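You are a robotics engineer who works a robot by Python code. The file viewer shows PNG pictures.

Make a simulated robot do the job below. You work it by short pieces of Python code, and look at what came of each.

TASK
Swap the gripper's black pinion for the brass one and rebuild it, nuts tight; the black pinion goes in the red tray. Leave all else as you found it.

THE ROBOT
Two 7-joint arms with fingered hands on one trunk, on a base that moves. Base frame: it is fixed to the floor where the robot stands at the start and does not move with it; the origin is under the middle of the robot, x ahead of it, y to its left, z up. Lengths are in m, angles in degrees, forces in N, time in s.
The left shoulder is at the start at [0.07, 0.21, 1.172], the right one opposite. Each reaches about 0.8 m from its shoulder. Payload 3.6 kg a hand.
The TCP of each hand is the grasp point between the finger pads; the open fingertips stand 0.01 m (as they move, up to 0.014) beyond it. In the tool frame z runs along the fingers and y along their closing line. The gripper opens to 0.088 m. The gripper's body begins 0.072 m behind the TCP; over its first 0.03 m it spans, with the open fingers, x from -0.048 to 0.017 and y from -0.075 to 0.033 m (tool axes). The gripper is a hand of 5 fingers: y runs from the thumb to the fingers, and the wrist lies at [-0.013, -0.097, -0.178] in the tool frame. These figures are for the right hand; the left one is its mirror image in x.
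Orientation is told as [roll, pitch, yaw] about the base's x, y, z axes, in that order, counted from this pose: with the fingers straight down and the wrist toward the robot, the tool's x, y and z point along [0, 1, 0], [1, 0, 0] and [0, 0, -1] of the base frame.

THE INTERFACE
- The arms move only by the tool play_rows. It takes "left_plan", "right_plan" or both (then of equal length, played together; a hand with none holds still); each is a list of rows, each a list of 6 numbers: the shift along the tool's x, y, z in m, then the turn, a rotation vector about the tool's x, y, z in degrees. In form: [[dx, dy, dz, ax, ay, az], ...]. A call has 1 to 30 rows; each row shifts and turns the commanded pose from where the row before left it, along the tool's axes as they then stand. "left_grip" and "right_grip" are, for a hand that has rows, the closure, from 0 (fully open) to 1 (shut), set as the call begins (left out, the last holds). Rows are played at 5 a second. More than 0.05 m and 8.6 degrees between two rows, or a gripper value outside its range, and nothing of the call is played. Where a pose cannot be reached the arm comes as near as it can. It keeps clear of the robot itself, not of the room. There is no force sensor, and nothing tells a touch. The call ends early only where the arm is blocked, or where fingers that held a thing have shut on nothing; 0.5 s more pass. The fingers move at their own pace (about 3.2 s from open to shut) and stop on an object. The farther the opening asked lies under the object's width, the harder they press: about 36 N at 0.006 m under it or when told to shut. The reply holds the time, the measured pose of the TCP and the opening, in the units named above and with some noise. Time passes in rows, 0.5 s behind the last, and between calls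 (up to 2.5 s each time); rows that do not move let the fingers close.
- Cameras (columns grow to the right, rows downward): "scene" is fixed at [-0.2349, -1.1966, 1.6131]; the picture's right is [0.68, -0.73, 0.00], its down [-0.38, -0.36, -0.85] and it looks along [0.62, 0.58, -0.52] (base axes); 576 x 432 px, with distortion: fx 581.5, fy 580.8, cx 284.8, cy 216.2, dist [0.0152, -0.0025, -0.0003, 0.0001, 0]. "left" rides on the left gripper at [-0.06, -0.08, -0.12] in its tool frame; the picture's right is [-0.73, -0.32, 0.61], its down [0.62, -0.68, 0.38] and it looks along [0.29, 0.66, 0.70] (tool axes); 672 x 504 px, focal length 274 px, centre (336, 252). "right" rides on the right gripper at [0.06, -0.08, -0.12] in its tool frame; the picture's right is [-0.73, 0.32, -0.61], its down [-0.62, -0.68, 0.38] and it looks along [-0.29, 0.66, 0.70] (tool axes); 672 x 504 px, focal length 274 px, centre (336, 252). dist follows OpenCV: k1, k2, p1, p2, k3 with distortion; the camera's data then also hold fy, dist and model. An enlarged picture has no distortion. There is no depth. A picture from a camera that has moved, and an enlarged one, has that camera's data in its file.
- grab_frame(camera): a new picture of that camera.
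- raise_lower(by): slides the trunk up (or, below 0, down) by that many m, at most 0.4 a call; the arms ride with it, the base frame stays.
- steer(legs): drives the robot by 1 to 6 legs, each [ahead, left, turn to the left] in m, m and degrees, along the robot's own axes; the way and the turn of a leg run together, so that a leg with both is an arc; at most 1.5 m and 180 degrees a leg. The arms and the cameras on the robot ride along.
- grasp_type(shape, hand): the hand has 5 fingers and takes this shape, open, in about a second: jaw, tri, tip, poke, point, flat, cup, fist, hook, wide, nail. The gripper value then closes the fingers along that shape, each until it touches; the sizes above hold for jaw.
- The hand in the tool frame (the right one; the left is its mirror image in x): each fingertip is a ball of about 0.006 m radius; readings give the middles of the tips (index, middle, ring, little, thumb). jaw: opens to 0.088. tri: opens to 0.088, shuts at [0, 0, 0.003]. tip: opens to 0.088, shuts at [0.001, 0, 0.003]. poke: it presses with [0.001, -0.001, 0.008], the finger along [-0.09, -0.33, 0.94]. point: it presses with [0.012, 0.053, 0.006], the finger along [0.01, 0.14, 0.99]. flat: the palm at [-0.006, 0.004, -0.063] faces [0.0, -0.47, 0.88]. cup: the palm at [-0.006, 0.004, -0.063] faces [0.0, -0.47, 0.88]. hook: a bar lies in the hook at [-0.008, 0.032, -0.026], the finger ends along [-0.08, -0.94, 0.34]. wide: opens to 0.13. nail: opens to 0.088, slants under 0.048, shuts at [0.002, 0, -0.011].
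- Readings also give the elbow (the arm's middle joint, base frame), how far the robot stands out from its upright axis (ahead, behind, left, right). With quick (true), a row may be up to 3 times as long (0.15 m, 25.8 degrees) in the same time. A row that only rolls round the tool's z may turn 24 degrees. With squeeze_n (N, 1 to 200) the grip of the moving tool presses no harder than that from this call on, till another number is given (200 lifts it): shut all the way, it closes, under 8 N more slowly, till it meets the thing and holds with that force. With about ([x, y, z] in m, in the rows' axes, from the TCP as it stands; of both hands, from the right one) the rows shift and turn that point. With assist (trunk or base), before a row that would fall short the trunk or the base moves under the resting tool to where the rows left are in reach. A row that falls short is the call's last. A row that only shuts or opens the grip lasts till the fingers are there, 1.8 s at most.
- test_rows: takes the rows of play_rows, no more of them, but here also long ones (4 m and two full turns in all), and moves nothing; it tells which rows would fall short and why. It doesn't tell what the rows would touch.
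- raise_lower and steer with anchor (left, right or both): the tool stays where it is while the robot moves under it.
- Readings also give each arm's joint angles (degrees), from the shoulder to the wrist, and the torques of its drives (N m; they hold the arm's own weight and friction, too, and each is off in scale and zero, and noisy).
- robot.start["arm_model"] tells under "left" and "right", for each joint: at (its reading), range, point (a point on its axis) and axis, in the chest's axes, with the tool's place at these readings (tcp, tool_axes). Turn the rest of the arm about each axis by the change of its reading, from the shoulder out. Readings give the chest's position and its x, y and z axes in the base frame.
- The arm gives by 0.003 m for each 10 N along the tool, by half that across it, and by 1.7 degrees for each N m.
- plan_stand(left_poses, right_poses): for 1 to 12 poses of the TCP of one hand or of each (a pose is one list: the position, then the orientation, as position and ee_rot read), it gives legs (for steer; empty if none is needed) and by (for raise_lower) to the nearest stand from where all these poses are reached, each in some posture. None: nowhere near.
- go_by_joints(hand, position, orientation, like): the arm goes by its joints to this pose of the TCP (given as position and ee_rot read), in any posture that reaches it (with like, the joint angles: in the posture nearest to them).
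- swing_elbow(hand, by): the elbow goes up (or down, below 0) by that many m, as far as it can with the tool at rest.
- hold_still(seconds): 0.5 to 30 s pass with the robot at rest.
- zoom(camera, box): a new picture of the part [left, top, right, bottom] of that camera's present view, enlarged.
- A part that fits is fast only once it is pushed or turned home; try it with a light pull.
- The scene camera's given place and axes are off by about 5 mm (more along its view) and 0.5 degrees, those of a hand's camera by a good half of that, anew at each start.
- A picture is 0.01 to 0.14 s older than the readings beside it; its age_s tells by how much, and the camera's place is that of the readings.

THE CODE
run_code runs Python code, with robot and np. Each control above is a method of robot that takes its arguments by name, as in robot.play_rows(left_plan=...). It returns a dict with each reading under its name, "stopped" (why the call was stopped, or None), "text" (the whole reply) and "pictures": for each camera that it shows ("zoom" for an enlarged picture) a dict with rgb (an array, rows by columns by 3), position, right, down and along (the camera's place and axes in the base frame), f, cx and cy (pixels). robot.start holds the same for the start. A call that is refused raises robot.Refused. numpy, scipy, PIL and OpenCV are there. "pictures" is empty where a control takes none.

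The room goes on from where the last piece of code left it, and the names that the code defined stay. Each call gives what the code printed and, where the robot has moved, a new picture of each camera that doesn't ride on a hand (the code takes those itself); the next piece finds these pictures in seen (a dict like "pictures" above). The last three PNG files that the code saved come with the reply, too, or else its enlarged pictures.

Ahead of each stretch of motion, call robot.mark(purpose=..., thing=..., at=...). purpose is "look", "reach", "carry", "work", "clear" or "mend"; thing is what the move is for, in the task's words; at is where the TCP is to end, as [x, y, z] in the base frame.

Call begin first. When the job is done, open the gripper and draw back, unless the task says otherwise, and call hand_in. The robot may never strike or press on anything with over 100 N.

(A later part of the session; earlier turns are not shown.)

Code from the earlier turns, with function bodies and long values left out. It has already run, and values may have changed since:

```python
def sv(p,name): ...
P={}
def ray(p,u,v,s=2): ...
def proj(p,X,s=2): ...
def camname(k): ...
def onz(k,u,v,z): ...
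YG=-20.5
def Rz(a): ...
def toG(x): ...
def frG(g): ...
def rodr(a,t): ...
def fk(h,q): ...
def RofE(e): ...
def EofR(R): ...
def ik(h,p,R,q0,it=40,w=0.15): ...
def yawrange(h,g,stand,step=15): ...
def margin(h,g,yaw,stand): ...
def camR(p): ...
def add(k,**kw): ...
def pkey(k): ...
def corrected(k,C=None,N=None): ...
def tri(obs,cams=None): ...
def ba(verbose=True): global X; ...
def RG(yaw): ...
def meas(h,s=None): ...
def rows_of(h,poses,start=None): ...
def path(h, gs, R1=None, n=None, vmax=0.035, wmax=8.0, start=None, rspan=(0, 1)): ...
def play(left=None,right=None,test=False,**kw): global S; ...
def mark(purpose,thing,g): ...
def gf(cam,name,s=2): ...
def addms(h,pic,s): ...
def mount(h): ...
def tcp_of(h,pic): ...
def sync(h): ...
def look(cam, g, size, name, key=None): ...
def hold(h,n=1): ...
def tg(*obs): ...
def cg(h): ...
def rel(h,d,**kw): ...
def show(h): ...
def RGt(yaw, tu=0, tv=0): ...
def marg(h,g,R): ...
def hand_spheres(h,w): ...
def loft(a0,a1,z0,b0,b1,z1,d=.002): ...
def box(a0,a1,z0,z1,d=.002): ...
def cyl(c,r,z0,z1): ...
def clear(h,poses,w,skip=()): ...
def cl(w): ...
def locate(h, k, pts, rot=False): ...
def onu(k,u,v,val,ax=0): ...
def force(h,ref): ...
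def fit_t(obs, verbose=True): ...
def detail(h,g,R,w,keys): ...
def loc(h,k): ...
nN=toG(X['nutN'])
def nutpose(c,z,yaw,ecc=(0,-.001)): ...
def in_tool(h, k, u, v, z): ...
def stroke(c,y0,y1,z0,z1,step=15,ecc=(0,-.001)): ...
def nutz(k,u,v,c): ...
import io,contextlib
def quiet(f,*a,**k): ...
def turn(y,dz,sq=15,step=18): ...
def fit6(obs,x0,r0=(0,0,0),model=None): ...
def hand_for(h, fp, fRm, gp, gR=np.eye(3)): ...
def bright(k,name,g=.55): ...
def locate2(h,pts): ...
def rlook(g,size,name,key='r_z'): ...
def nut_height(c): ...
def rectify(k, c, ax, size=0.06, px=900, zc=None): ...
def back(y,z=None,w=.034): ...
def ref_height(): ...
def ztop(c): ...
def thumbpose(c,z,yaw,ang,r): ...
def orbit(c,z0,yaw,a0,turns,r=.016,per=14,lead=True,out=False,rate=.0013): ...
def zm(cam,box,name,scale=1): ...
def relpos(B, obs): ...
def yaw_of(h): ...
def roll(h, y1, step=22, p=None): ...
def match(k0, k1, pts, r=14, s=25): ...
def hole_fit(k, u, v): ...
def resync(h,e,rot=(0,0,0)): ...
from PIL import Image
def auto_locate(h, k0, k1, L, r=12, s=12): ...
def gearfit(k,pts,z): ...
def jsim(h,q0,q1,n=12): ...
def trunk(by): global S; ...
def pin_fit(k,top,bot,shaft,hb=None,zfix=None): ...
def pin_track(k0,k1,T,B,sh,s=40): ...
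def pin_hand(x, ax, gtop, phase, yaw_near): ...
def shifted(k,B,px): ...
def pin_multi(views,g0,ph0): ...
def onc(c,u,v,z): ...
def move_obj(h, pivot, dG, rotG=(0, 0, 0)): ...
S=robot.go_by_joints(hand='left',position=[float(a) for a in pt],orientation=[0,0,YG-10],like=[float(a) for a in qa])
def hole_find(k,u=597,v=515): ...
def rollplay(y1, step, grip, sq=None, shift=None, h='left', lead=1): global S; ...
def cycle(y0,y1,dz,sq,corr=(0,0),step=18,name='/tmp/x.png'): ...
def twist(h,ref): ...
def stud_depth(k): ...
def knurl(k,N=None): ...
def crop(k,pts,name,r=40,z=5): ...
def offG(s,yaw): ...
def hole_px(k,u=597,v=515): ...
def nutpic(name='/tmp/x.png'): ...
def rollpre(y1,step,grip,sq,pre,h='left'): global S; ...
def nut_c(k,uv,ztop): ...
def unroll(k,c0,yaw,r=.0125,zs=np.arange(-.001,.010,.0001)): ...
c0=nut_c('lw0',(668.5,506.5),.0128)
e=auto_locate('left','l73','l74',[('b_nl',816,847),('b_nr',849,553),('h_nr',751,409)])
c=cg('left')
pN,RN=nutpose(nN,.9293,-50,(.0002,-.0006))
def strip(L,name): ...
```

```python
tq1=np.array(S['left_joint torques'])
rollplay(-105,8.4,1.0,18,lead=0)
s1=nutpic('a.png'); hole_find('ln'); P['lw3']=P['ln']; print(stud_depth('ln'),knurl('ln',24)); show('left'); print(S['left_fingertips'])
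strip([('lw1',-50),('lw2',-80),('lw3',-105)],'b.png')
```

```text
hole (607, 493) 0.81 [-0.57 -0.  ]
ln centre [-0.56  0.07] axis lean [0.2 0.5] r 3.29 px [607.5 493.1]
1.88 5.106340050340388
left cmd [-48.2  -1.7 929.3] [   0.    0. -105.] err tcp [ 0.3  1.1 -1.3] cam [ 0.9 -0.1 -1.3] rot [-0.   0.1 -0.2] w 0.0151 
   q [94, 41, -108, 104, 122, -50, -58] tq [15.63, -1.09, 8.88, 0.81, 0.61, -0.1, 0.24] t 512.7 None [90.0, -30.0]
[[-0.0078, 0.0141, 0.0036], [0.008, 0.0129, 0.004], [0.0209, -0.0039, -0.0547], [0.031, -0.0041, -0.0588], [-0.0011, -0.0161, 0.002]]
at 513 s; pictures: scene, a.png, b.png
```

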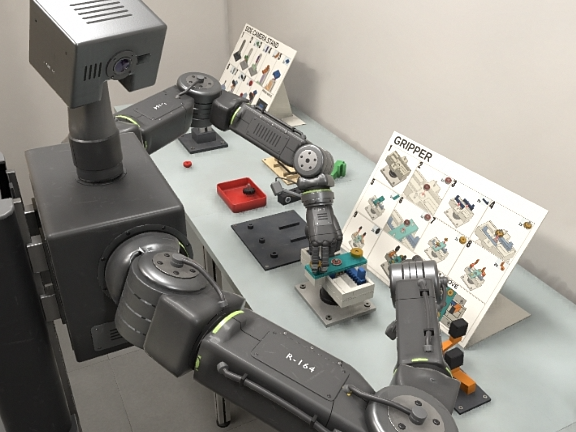

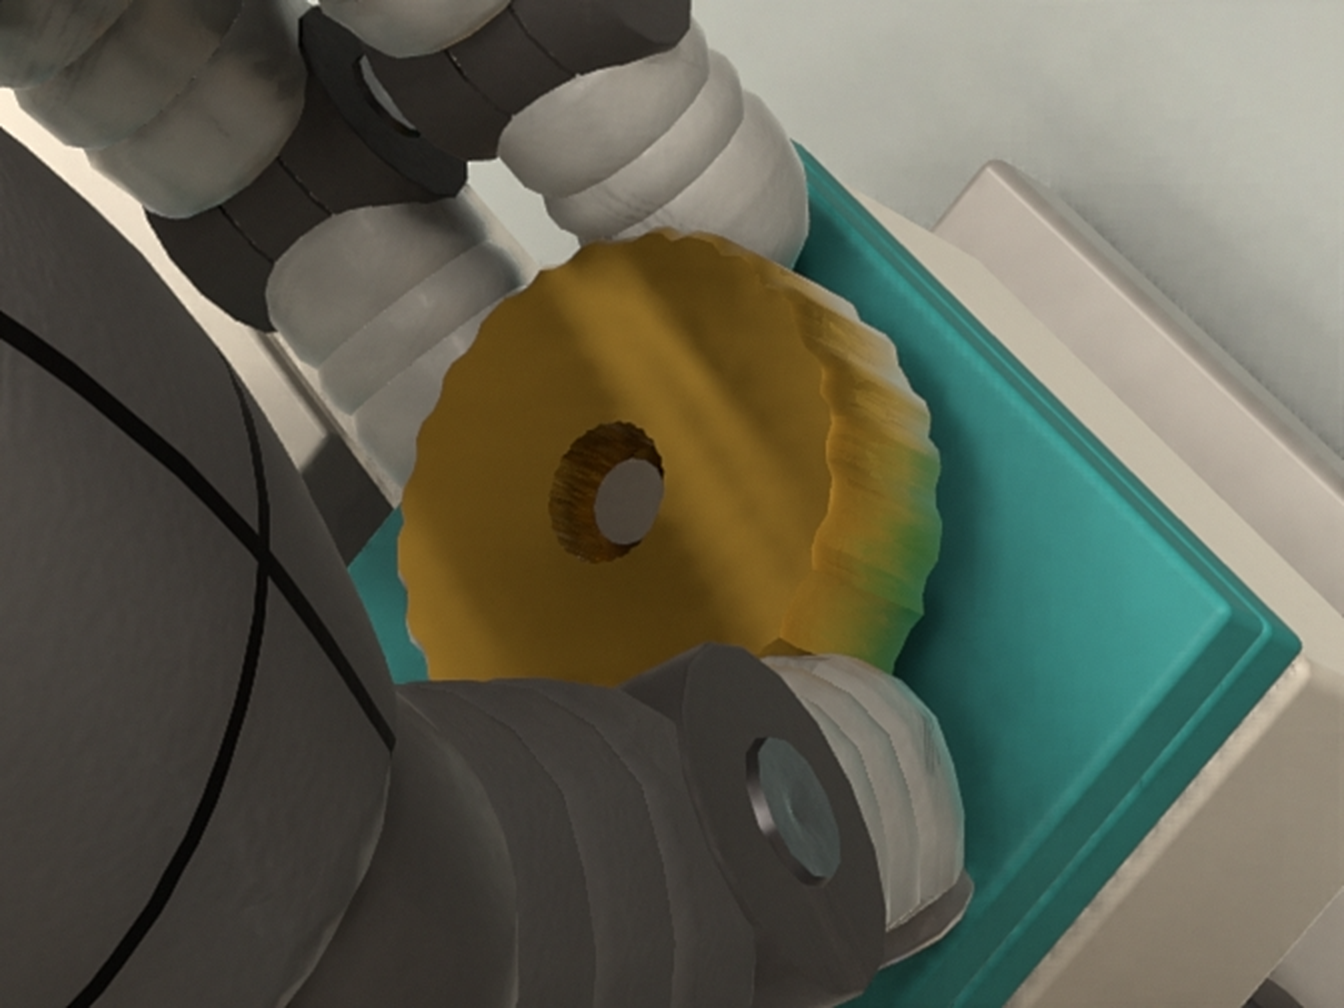

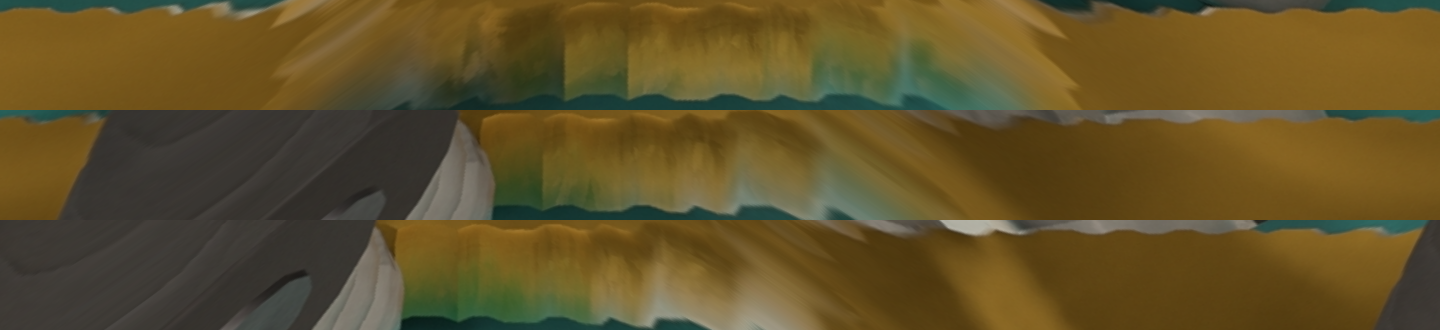

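```python
rollplay(-127,8.4,1.0,200,lead=0)
s1=nutpic('a.png'); hole_find('ln'); P['lw4']=P['ln']; print(stud_depth('ln'),knurl('ln',24)); show('left'); print(S['left_fingertips'])
strip([('lw1',-50),('lw2',-80),('lw3',-105),('lw4',-127)],'b.png')
```

```text
hole (613, 489) 0.92 [-0.93 -0.03]
ln centre [-0.91  0.04] axis lean [0.8 0.5] r 3.27 px [611.8 488.8]
1.76 -0.5816038462665597
left cmd [-48.3  -1.3 929.3] [   0.    0. -127.] err tcp [ 0.6  0.6 -1.3] cam [ 0.1 -0.5 -1.4] rot [-0.   0.1 -0. ] w 0.0116 
   q [92, 36, -104, 95, 128, -66, -80] tq [17.31, -0.57, 8.78, 0.16, 0.58, -0.7, 0.18] t 514.2 None [60.0, -50.0]
[[-0.008, 0.0131, 0.0033], [0.0084, 0.0122, 0.0031], [0.0209, -0.0039, -0.0547], [0.031, -0.0041, -0.0588], [-0.0018, -0.0154, 0.0017]]
at 514 s; pictures: scene, a.png, b.png
```

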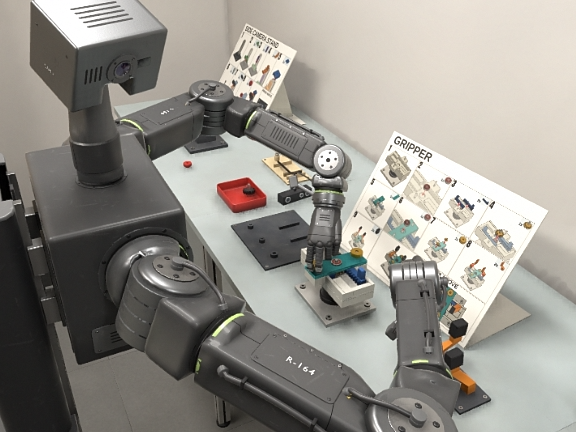

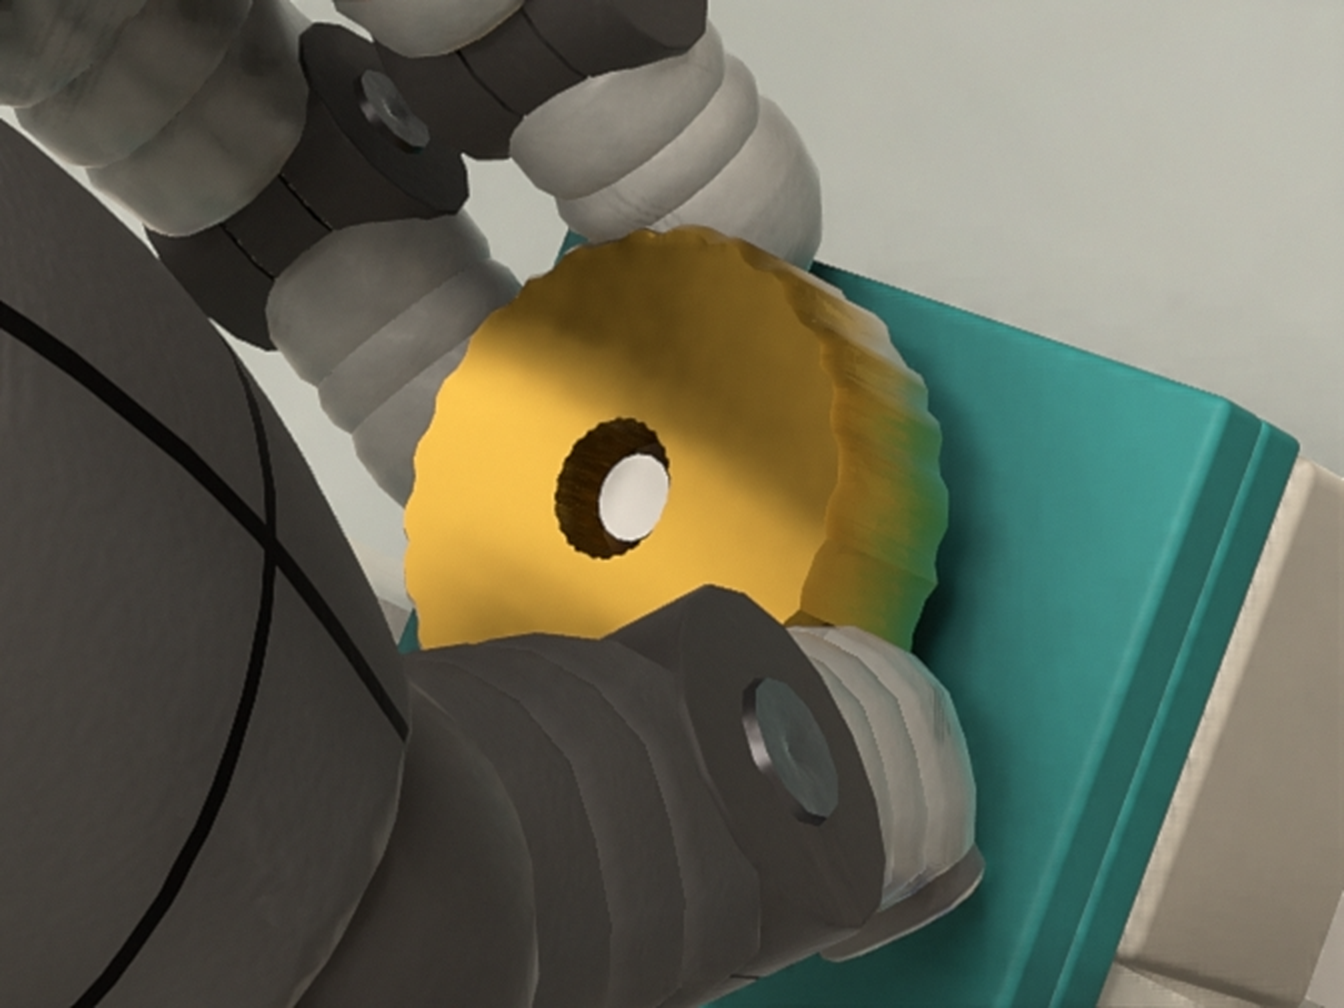

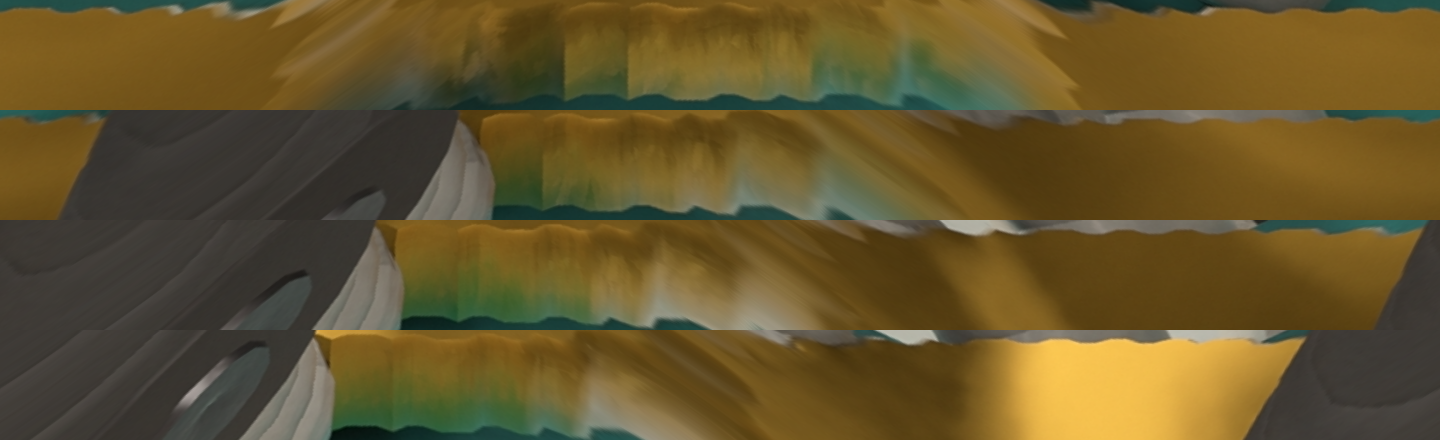

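```python
rollplay(-143,6,1.0,200,lead=0)
s1=nutpic('a.png'); P['lw5']=P['ln']; show('left'); print(S['left_fingertips']); tq_t=np.array(S['left_joint torques'])
strip([('lw1',-50),('lw2',-80),('lw3',-105),('lw4',-127),('lw5',-143)],'b.png')
```

```text
hole (619, 487) 0.81 [-1.26 -0.13]
left cmd [-48.3  -1.  929.3] [   0.    0. -143.] err tcp [ 0.7 -0.  -1.3] cam [ 1.7 -0.8  1. ] rot [0.1 0.2 0.3] w 0.0116 
   q [93, 30, -107, 89, 131, -75, -95] tq [19.39, 0.06, 7.14, -1.12, 0.12, -1.08, 0.14] t 515.4 None [50.0, -70.0]
[[-0.008, 0.0131, 0.0033], [0.0094, 0.0118, 0.0032], [0.0209, -0.0039, -0.0547], [0.031, -0.0041, -0.0588], [-0.0031, -0.0148, 0.0015]]
at 515 s; pictures: scene, a.png, b.png
```

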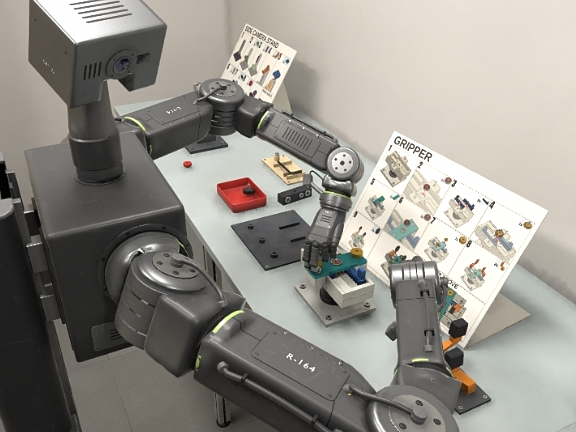

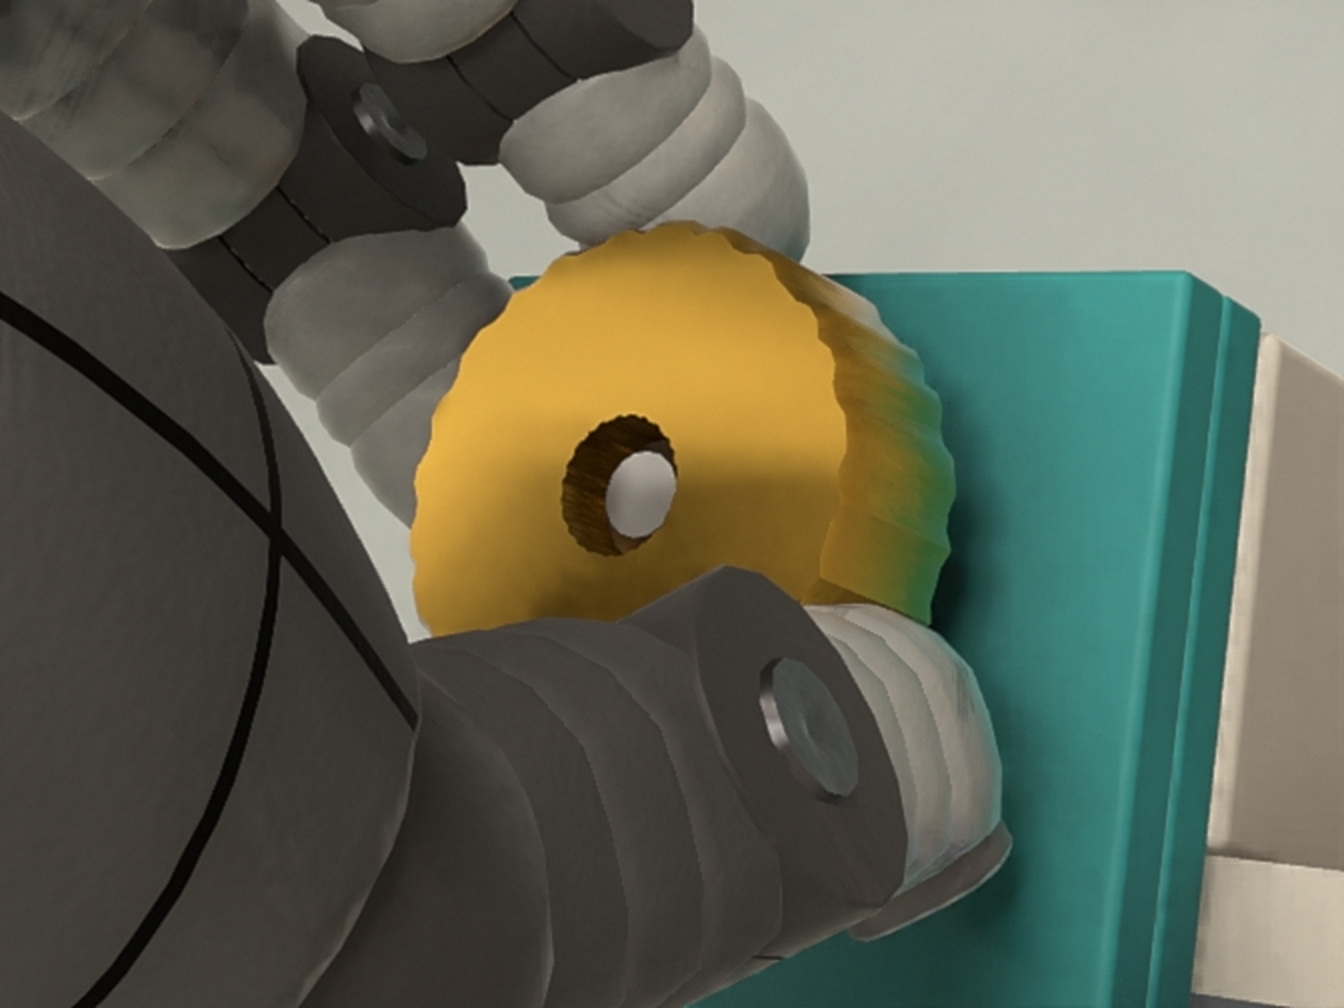

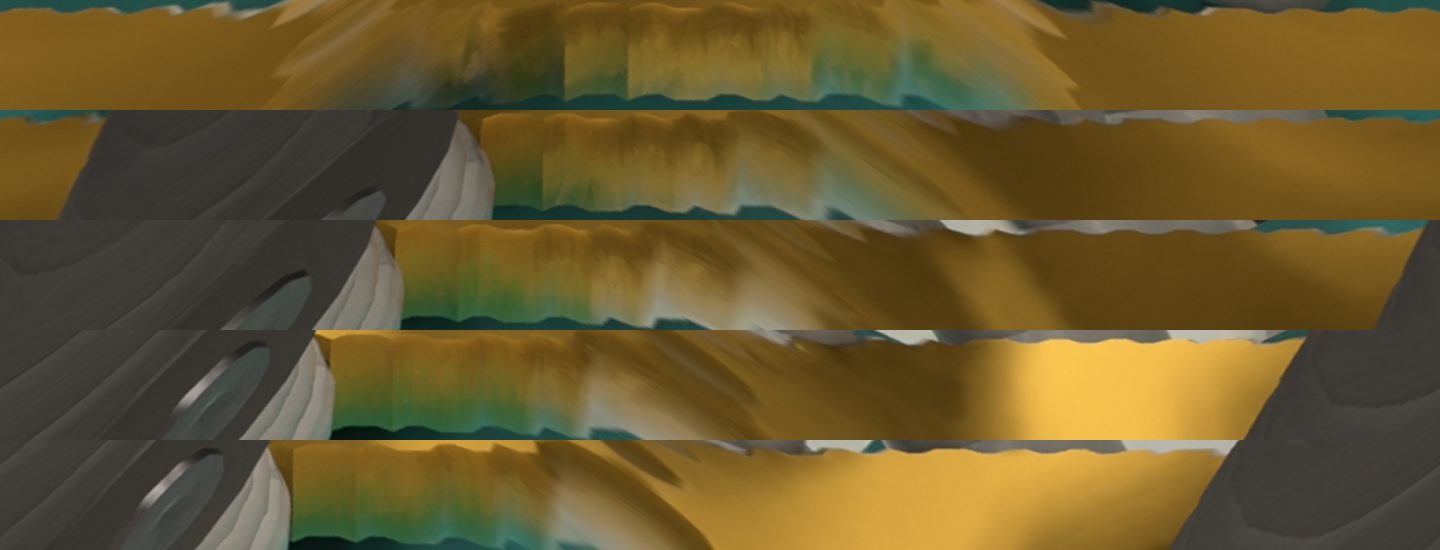

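```python
c=cg('left'); mark('clear','near thumb nut',c+[0,0,.04])
play(left=hold('left',1),left_grip=cl(.039))
s1=nutpic('a.png'); P['lw6']=P['ln']; hole_find('ln'); print(stud_depth('ln'))
print(twist('left',tq_t))
strip([('lw1',-50),('lw2',-80),('lw3',-105),('lw4',-127),('lw5',-143),('lw6',-143)],'b.png')
```

```text
left cmd [-48.3  -1.  929.3] [   0.    0. -143.] err tcp [ 1.1  1.3 -0.6] cam [2.2 1.2 0. ] rot [0.3 0.2 0. ] w 0.0389 
   q [93, 30, -107, 89, 131, -75, -95] tq [19.28, -0.39, 8.17, -0.9, 0.15, -0.04, 0.23] t 517.1 None [50.0, -70.0]
hole (593, 491) 0.86 [0.09 0.58]
ln centre [0.21 0.69] axis lean [ 0.1 -0.2] r 3.3 px [591.4 490.6]
1.92
[ 2.03 -3.79 -1.49 -0.27]
at 517 s; pictures: scene, a.png, b.png
```

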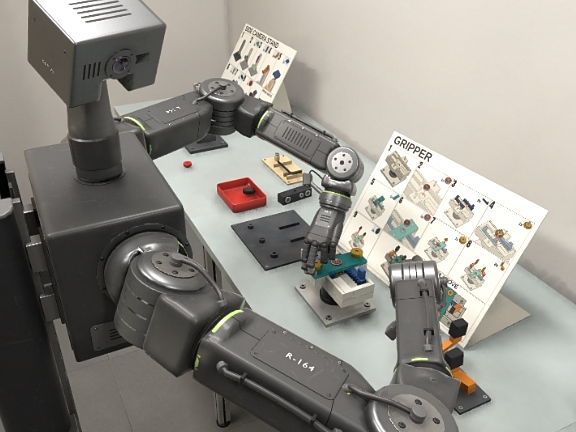

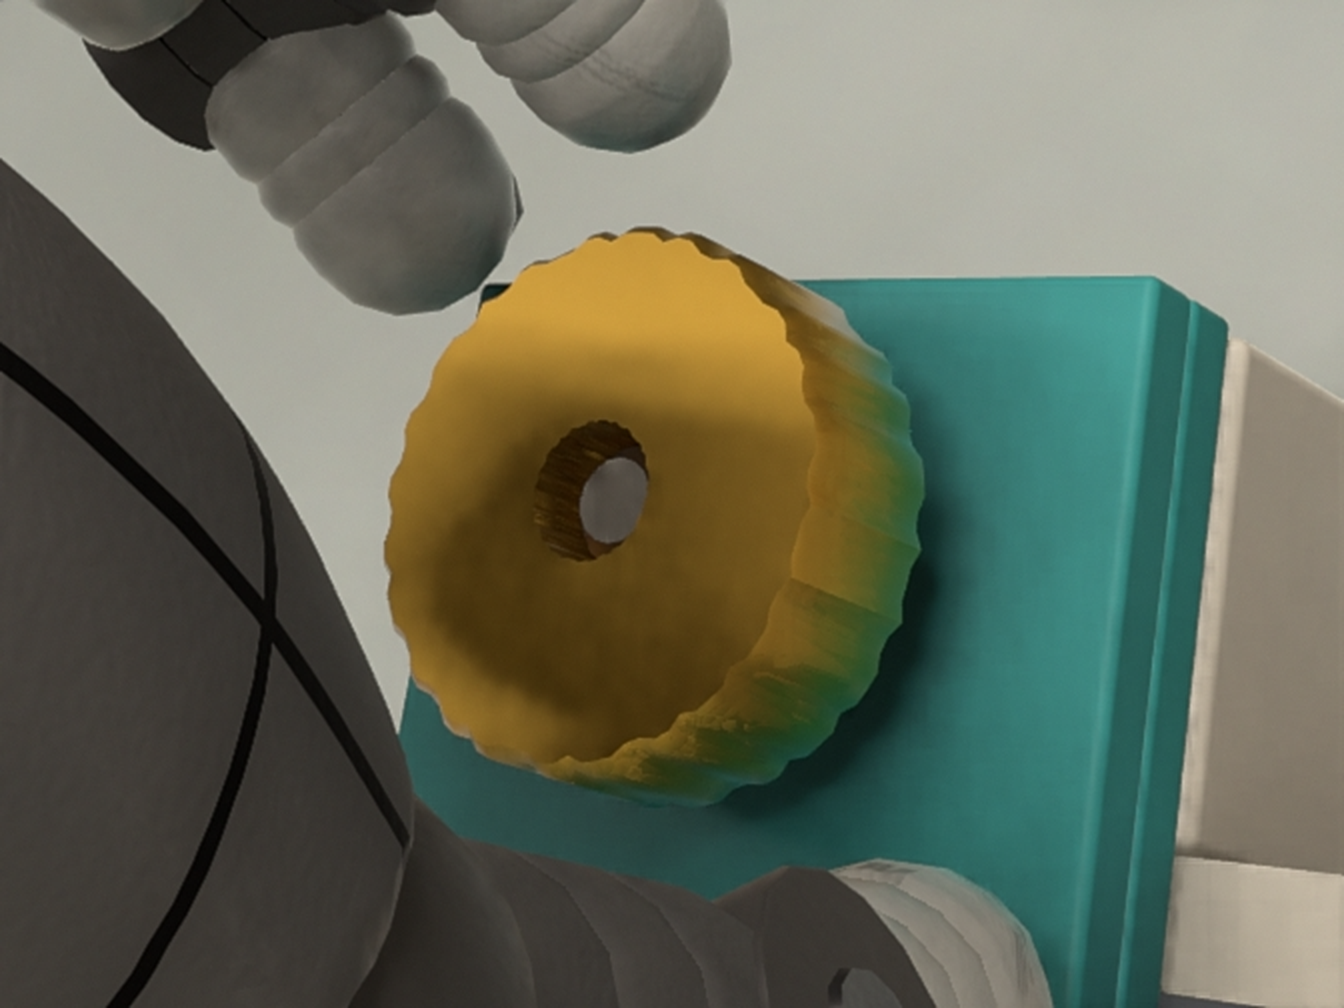

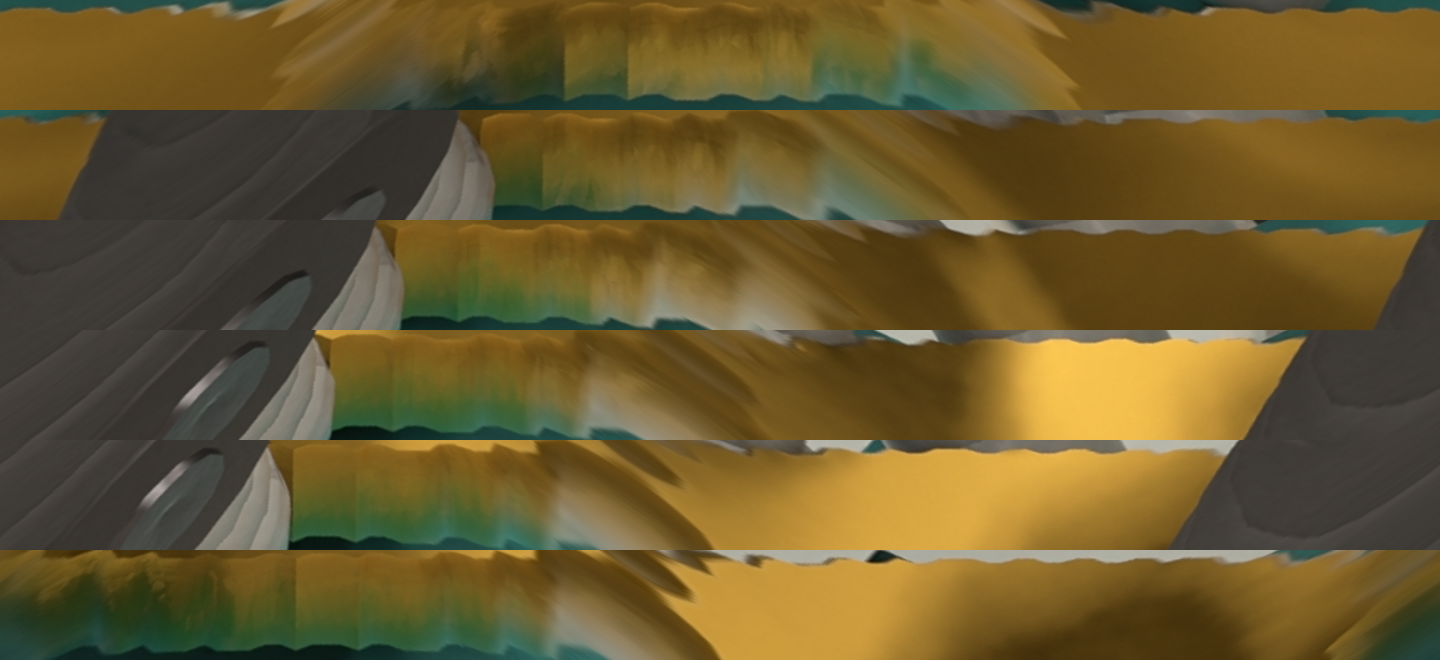

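```python
def yawk(k):
    R=tcp_of('left',P[k])[1]; y=(Rz(YG).T@R)[:,1]; return float(np.degrees(np.arctan2(y[1],y[0])))
ks=['lt0','lt1','lt2','lt3','lt4','lu0','lu1','lu2','lu3','lu4']
strip([(k,yawk(k)) for k in ks],'a.png')
ks=['lf%d'%i for i in range(12)]
for k in ks:
    try: print(k,round(yawk(k)),np.round(toG(tcp_of('left',P[k])[0])*1000,1),P[k]['cx'],P[k]['cy'],P[k]['f'],stud_depth(k))
    except Exception as ex: print(k,ex)
W=Image.new('RGB',(448*4,336*3))
for i,k in enumerate(ks): W.paste(Image.fromarray(P[k]['rgb']).resize((448,336),Image.LANCZOS),(448*(i%4),336*(i//4)))
W.save('b.png')
strip([(k,yawk(k)) for k in ks[:9]],'c.png')
```

```text
lf0 -125 [ 47.6  -2.8 928.2] 276.0 -78.0 1646.3 1.9
lf1 -125 [ 48.   -1.8 929.2] 276.0 -78.0 1646.3 1.93
lf2 -80 [ 46.8  -1.  929.5] 276.0 -78.0 1646.3 2.12
lf3 65 [ 48.2  -1.2 929. ] 276.0 -78.0 1646.3 2.48
lf4 60 [ 49.8  -0.4 929.7] 276.0 -78.0 1646.3 4.04
lf5 60 [ 48.6   0.2 928.9] 276.0 -78.0 1646.3 2.48
lf6 59 [ 57.6  -7.1 929.6] 276.0 -78.0 1646.3 2.11
lf7 60 [ 49.9  -2.8 929.6] 276.0 -78.0 1646.3 4.44
lf8 -125 [ 49.1  -2.  932.7] 276.0 -78.0 1646.3 2.53
lf9 -125 [ 48.6  -1.3 934.2] 276.0 -78.0 1646.3 1.16
lf10 60 [ 49.   -1.5 933.6] 276.0 -78.0 1646.3 4.26
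lf11 60 [ 49.4  -2.1 935.7] 276.0 -78.0 1646.3 1.84
at 517 s; pictures: a.png, b.png, c.png
```

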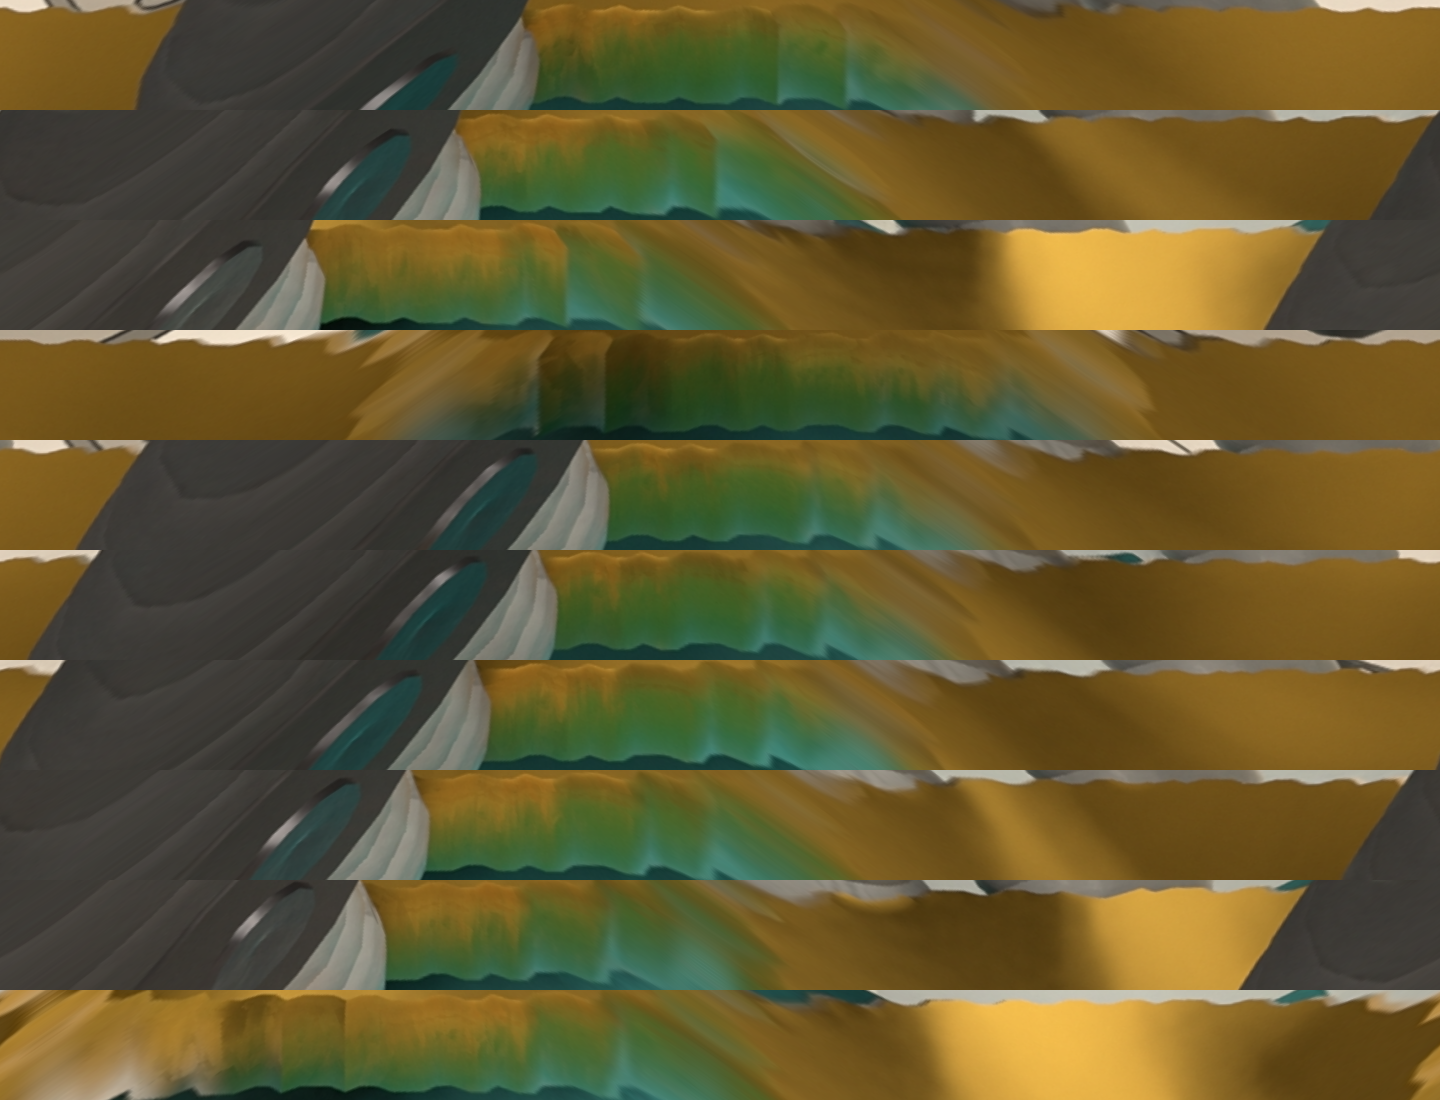

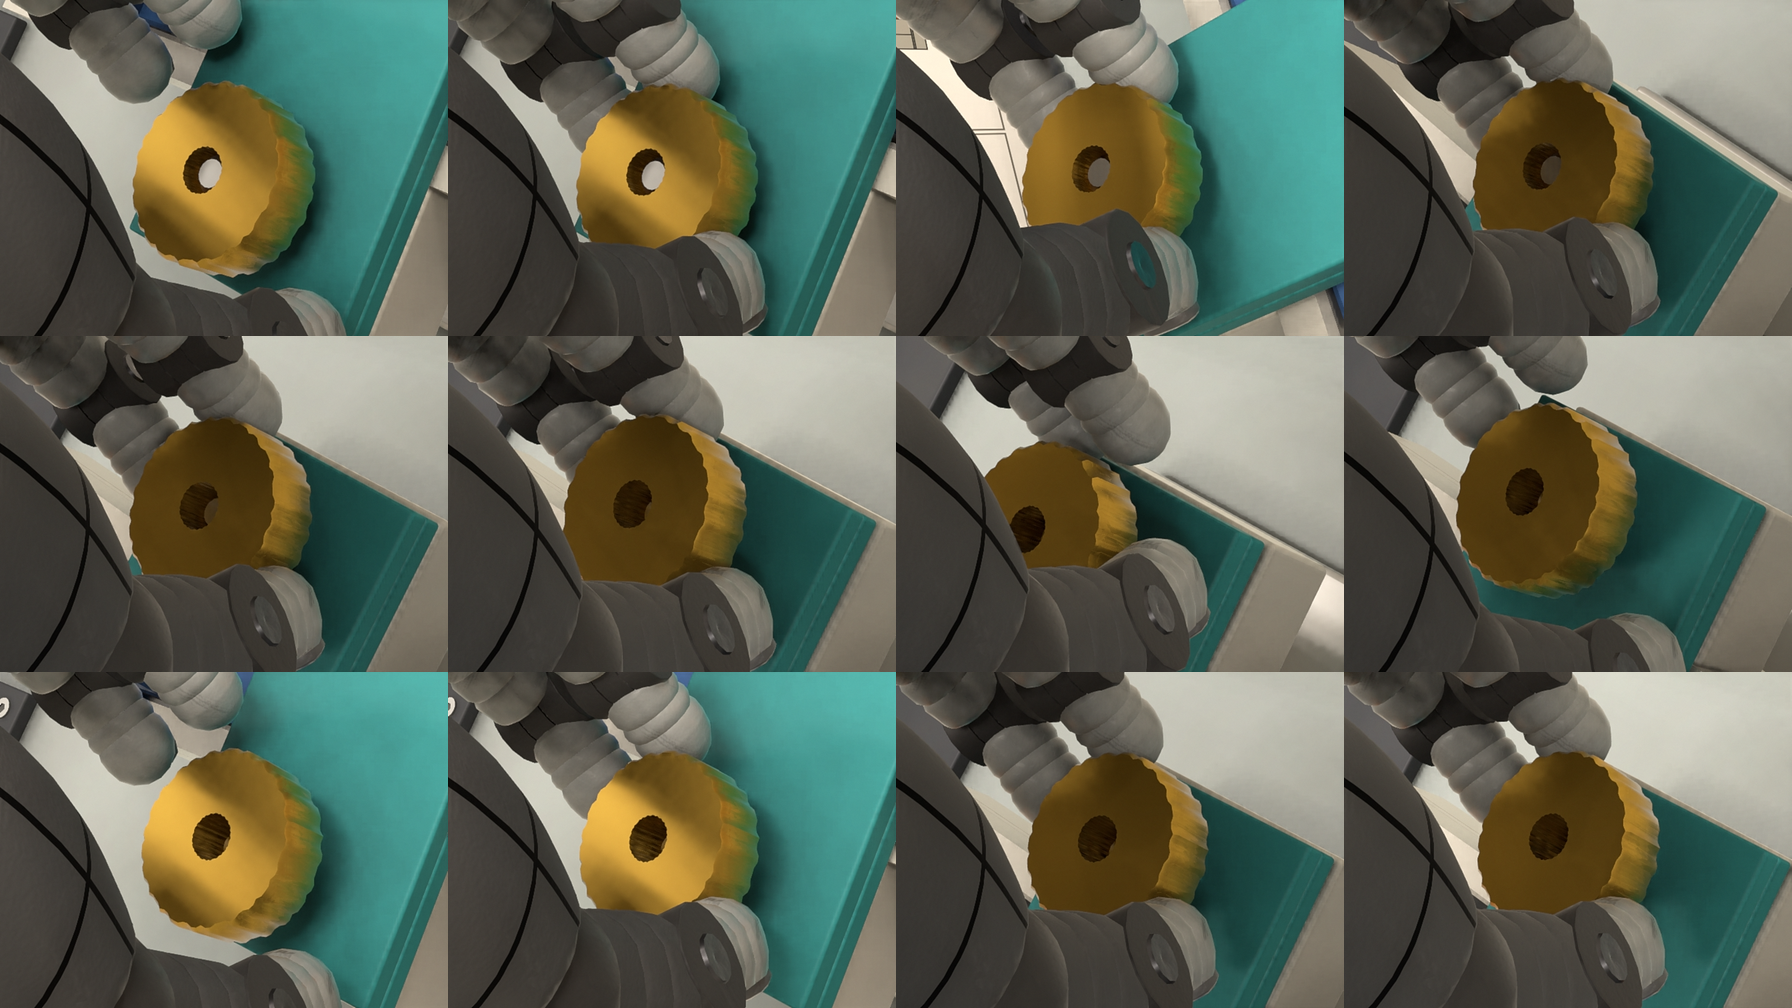

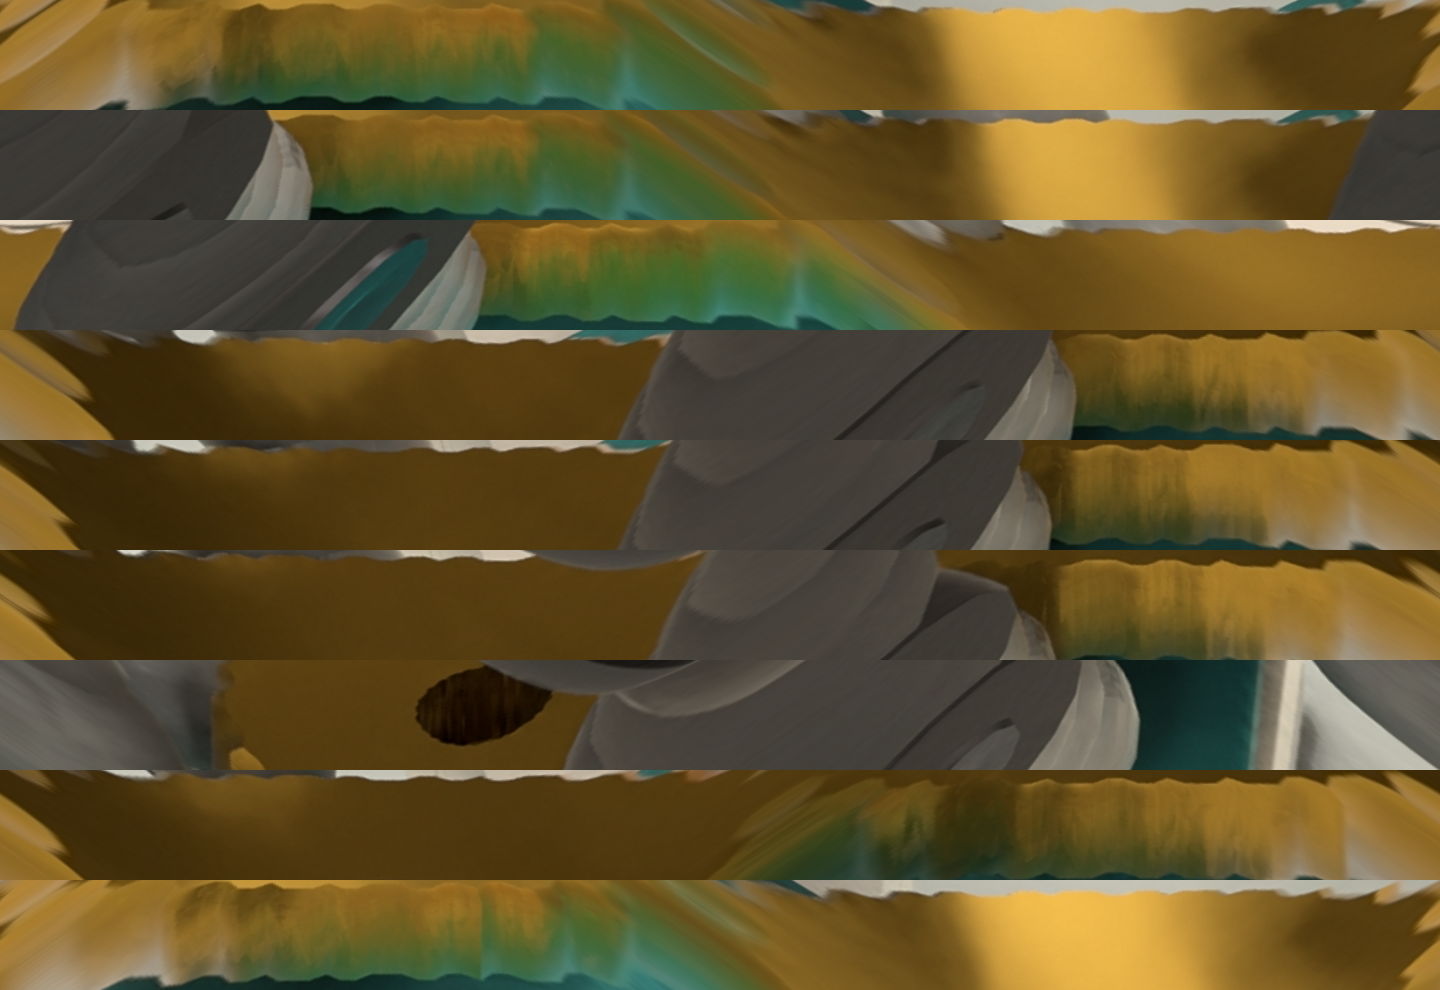

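```python
ks=['lf0','lf2','lf3','lf4','lf5','lf7','lf8','lf9','lh3','lv0','lw1','lw6']
W=Image.new('RGB',(400*4,400*3))
from PIL import ImageDraw
for i,k in enumerate(ks):
    with contextlib.redirect_stdout(io.StringIO()): s=hole_find(k)
    p,R=tcp_of('left',P[k]); c=corrected(k,N={}); o=R.T@(c['position']-p); c0=np.array([s[0],s[1],-.0015]); c0=o+(c0-o)*(.00327/s[4])
    u,v=proj(c,R@c0+p,1); x0,y0=int(u)-50,int(v)-50
    t=Image.fromarray(np.clip(P[k]['rgb'][y0:y0+100,x0:x0+100].astype(float)*1.8,0,255).astype(np.uint8)).resize((400,400),Image.BICUBIC); d=ImageDraw.Draw(t)
    d.text((5,5),'%s r%.2f z%.1f'%(k,s[4]*1000,c0[2]*1000),fill=(0,0,0))
    for dd in (2,3,4,5,6):
        uu,vv=proj(c,R@(c0+[.6*.00205,.8*.00205,dd/1000])+p,1); d.ellipse([(uu-x0)*4-2,(vv-y0)*4-2,(uu-x0)*4+2,(vv-y0)*4+2],fill=(0,255,255))
    W.paste(t,(400*(i%4),400*(i//4)))
W.save('a.png')
Image.fromarray(P['lf0']['rgb'][100:440,170:500]).resize((1320,1360),Image.LANCZOS).save('b.png')
Image.fromarray(P['lf8']['rgb'][100:440,170:500]).resize((1320,1360),Image.LANCZOS).save('c.png')
```

```text
at 517 s; pictures: a.png, b.png, c.png
```

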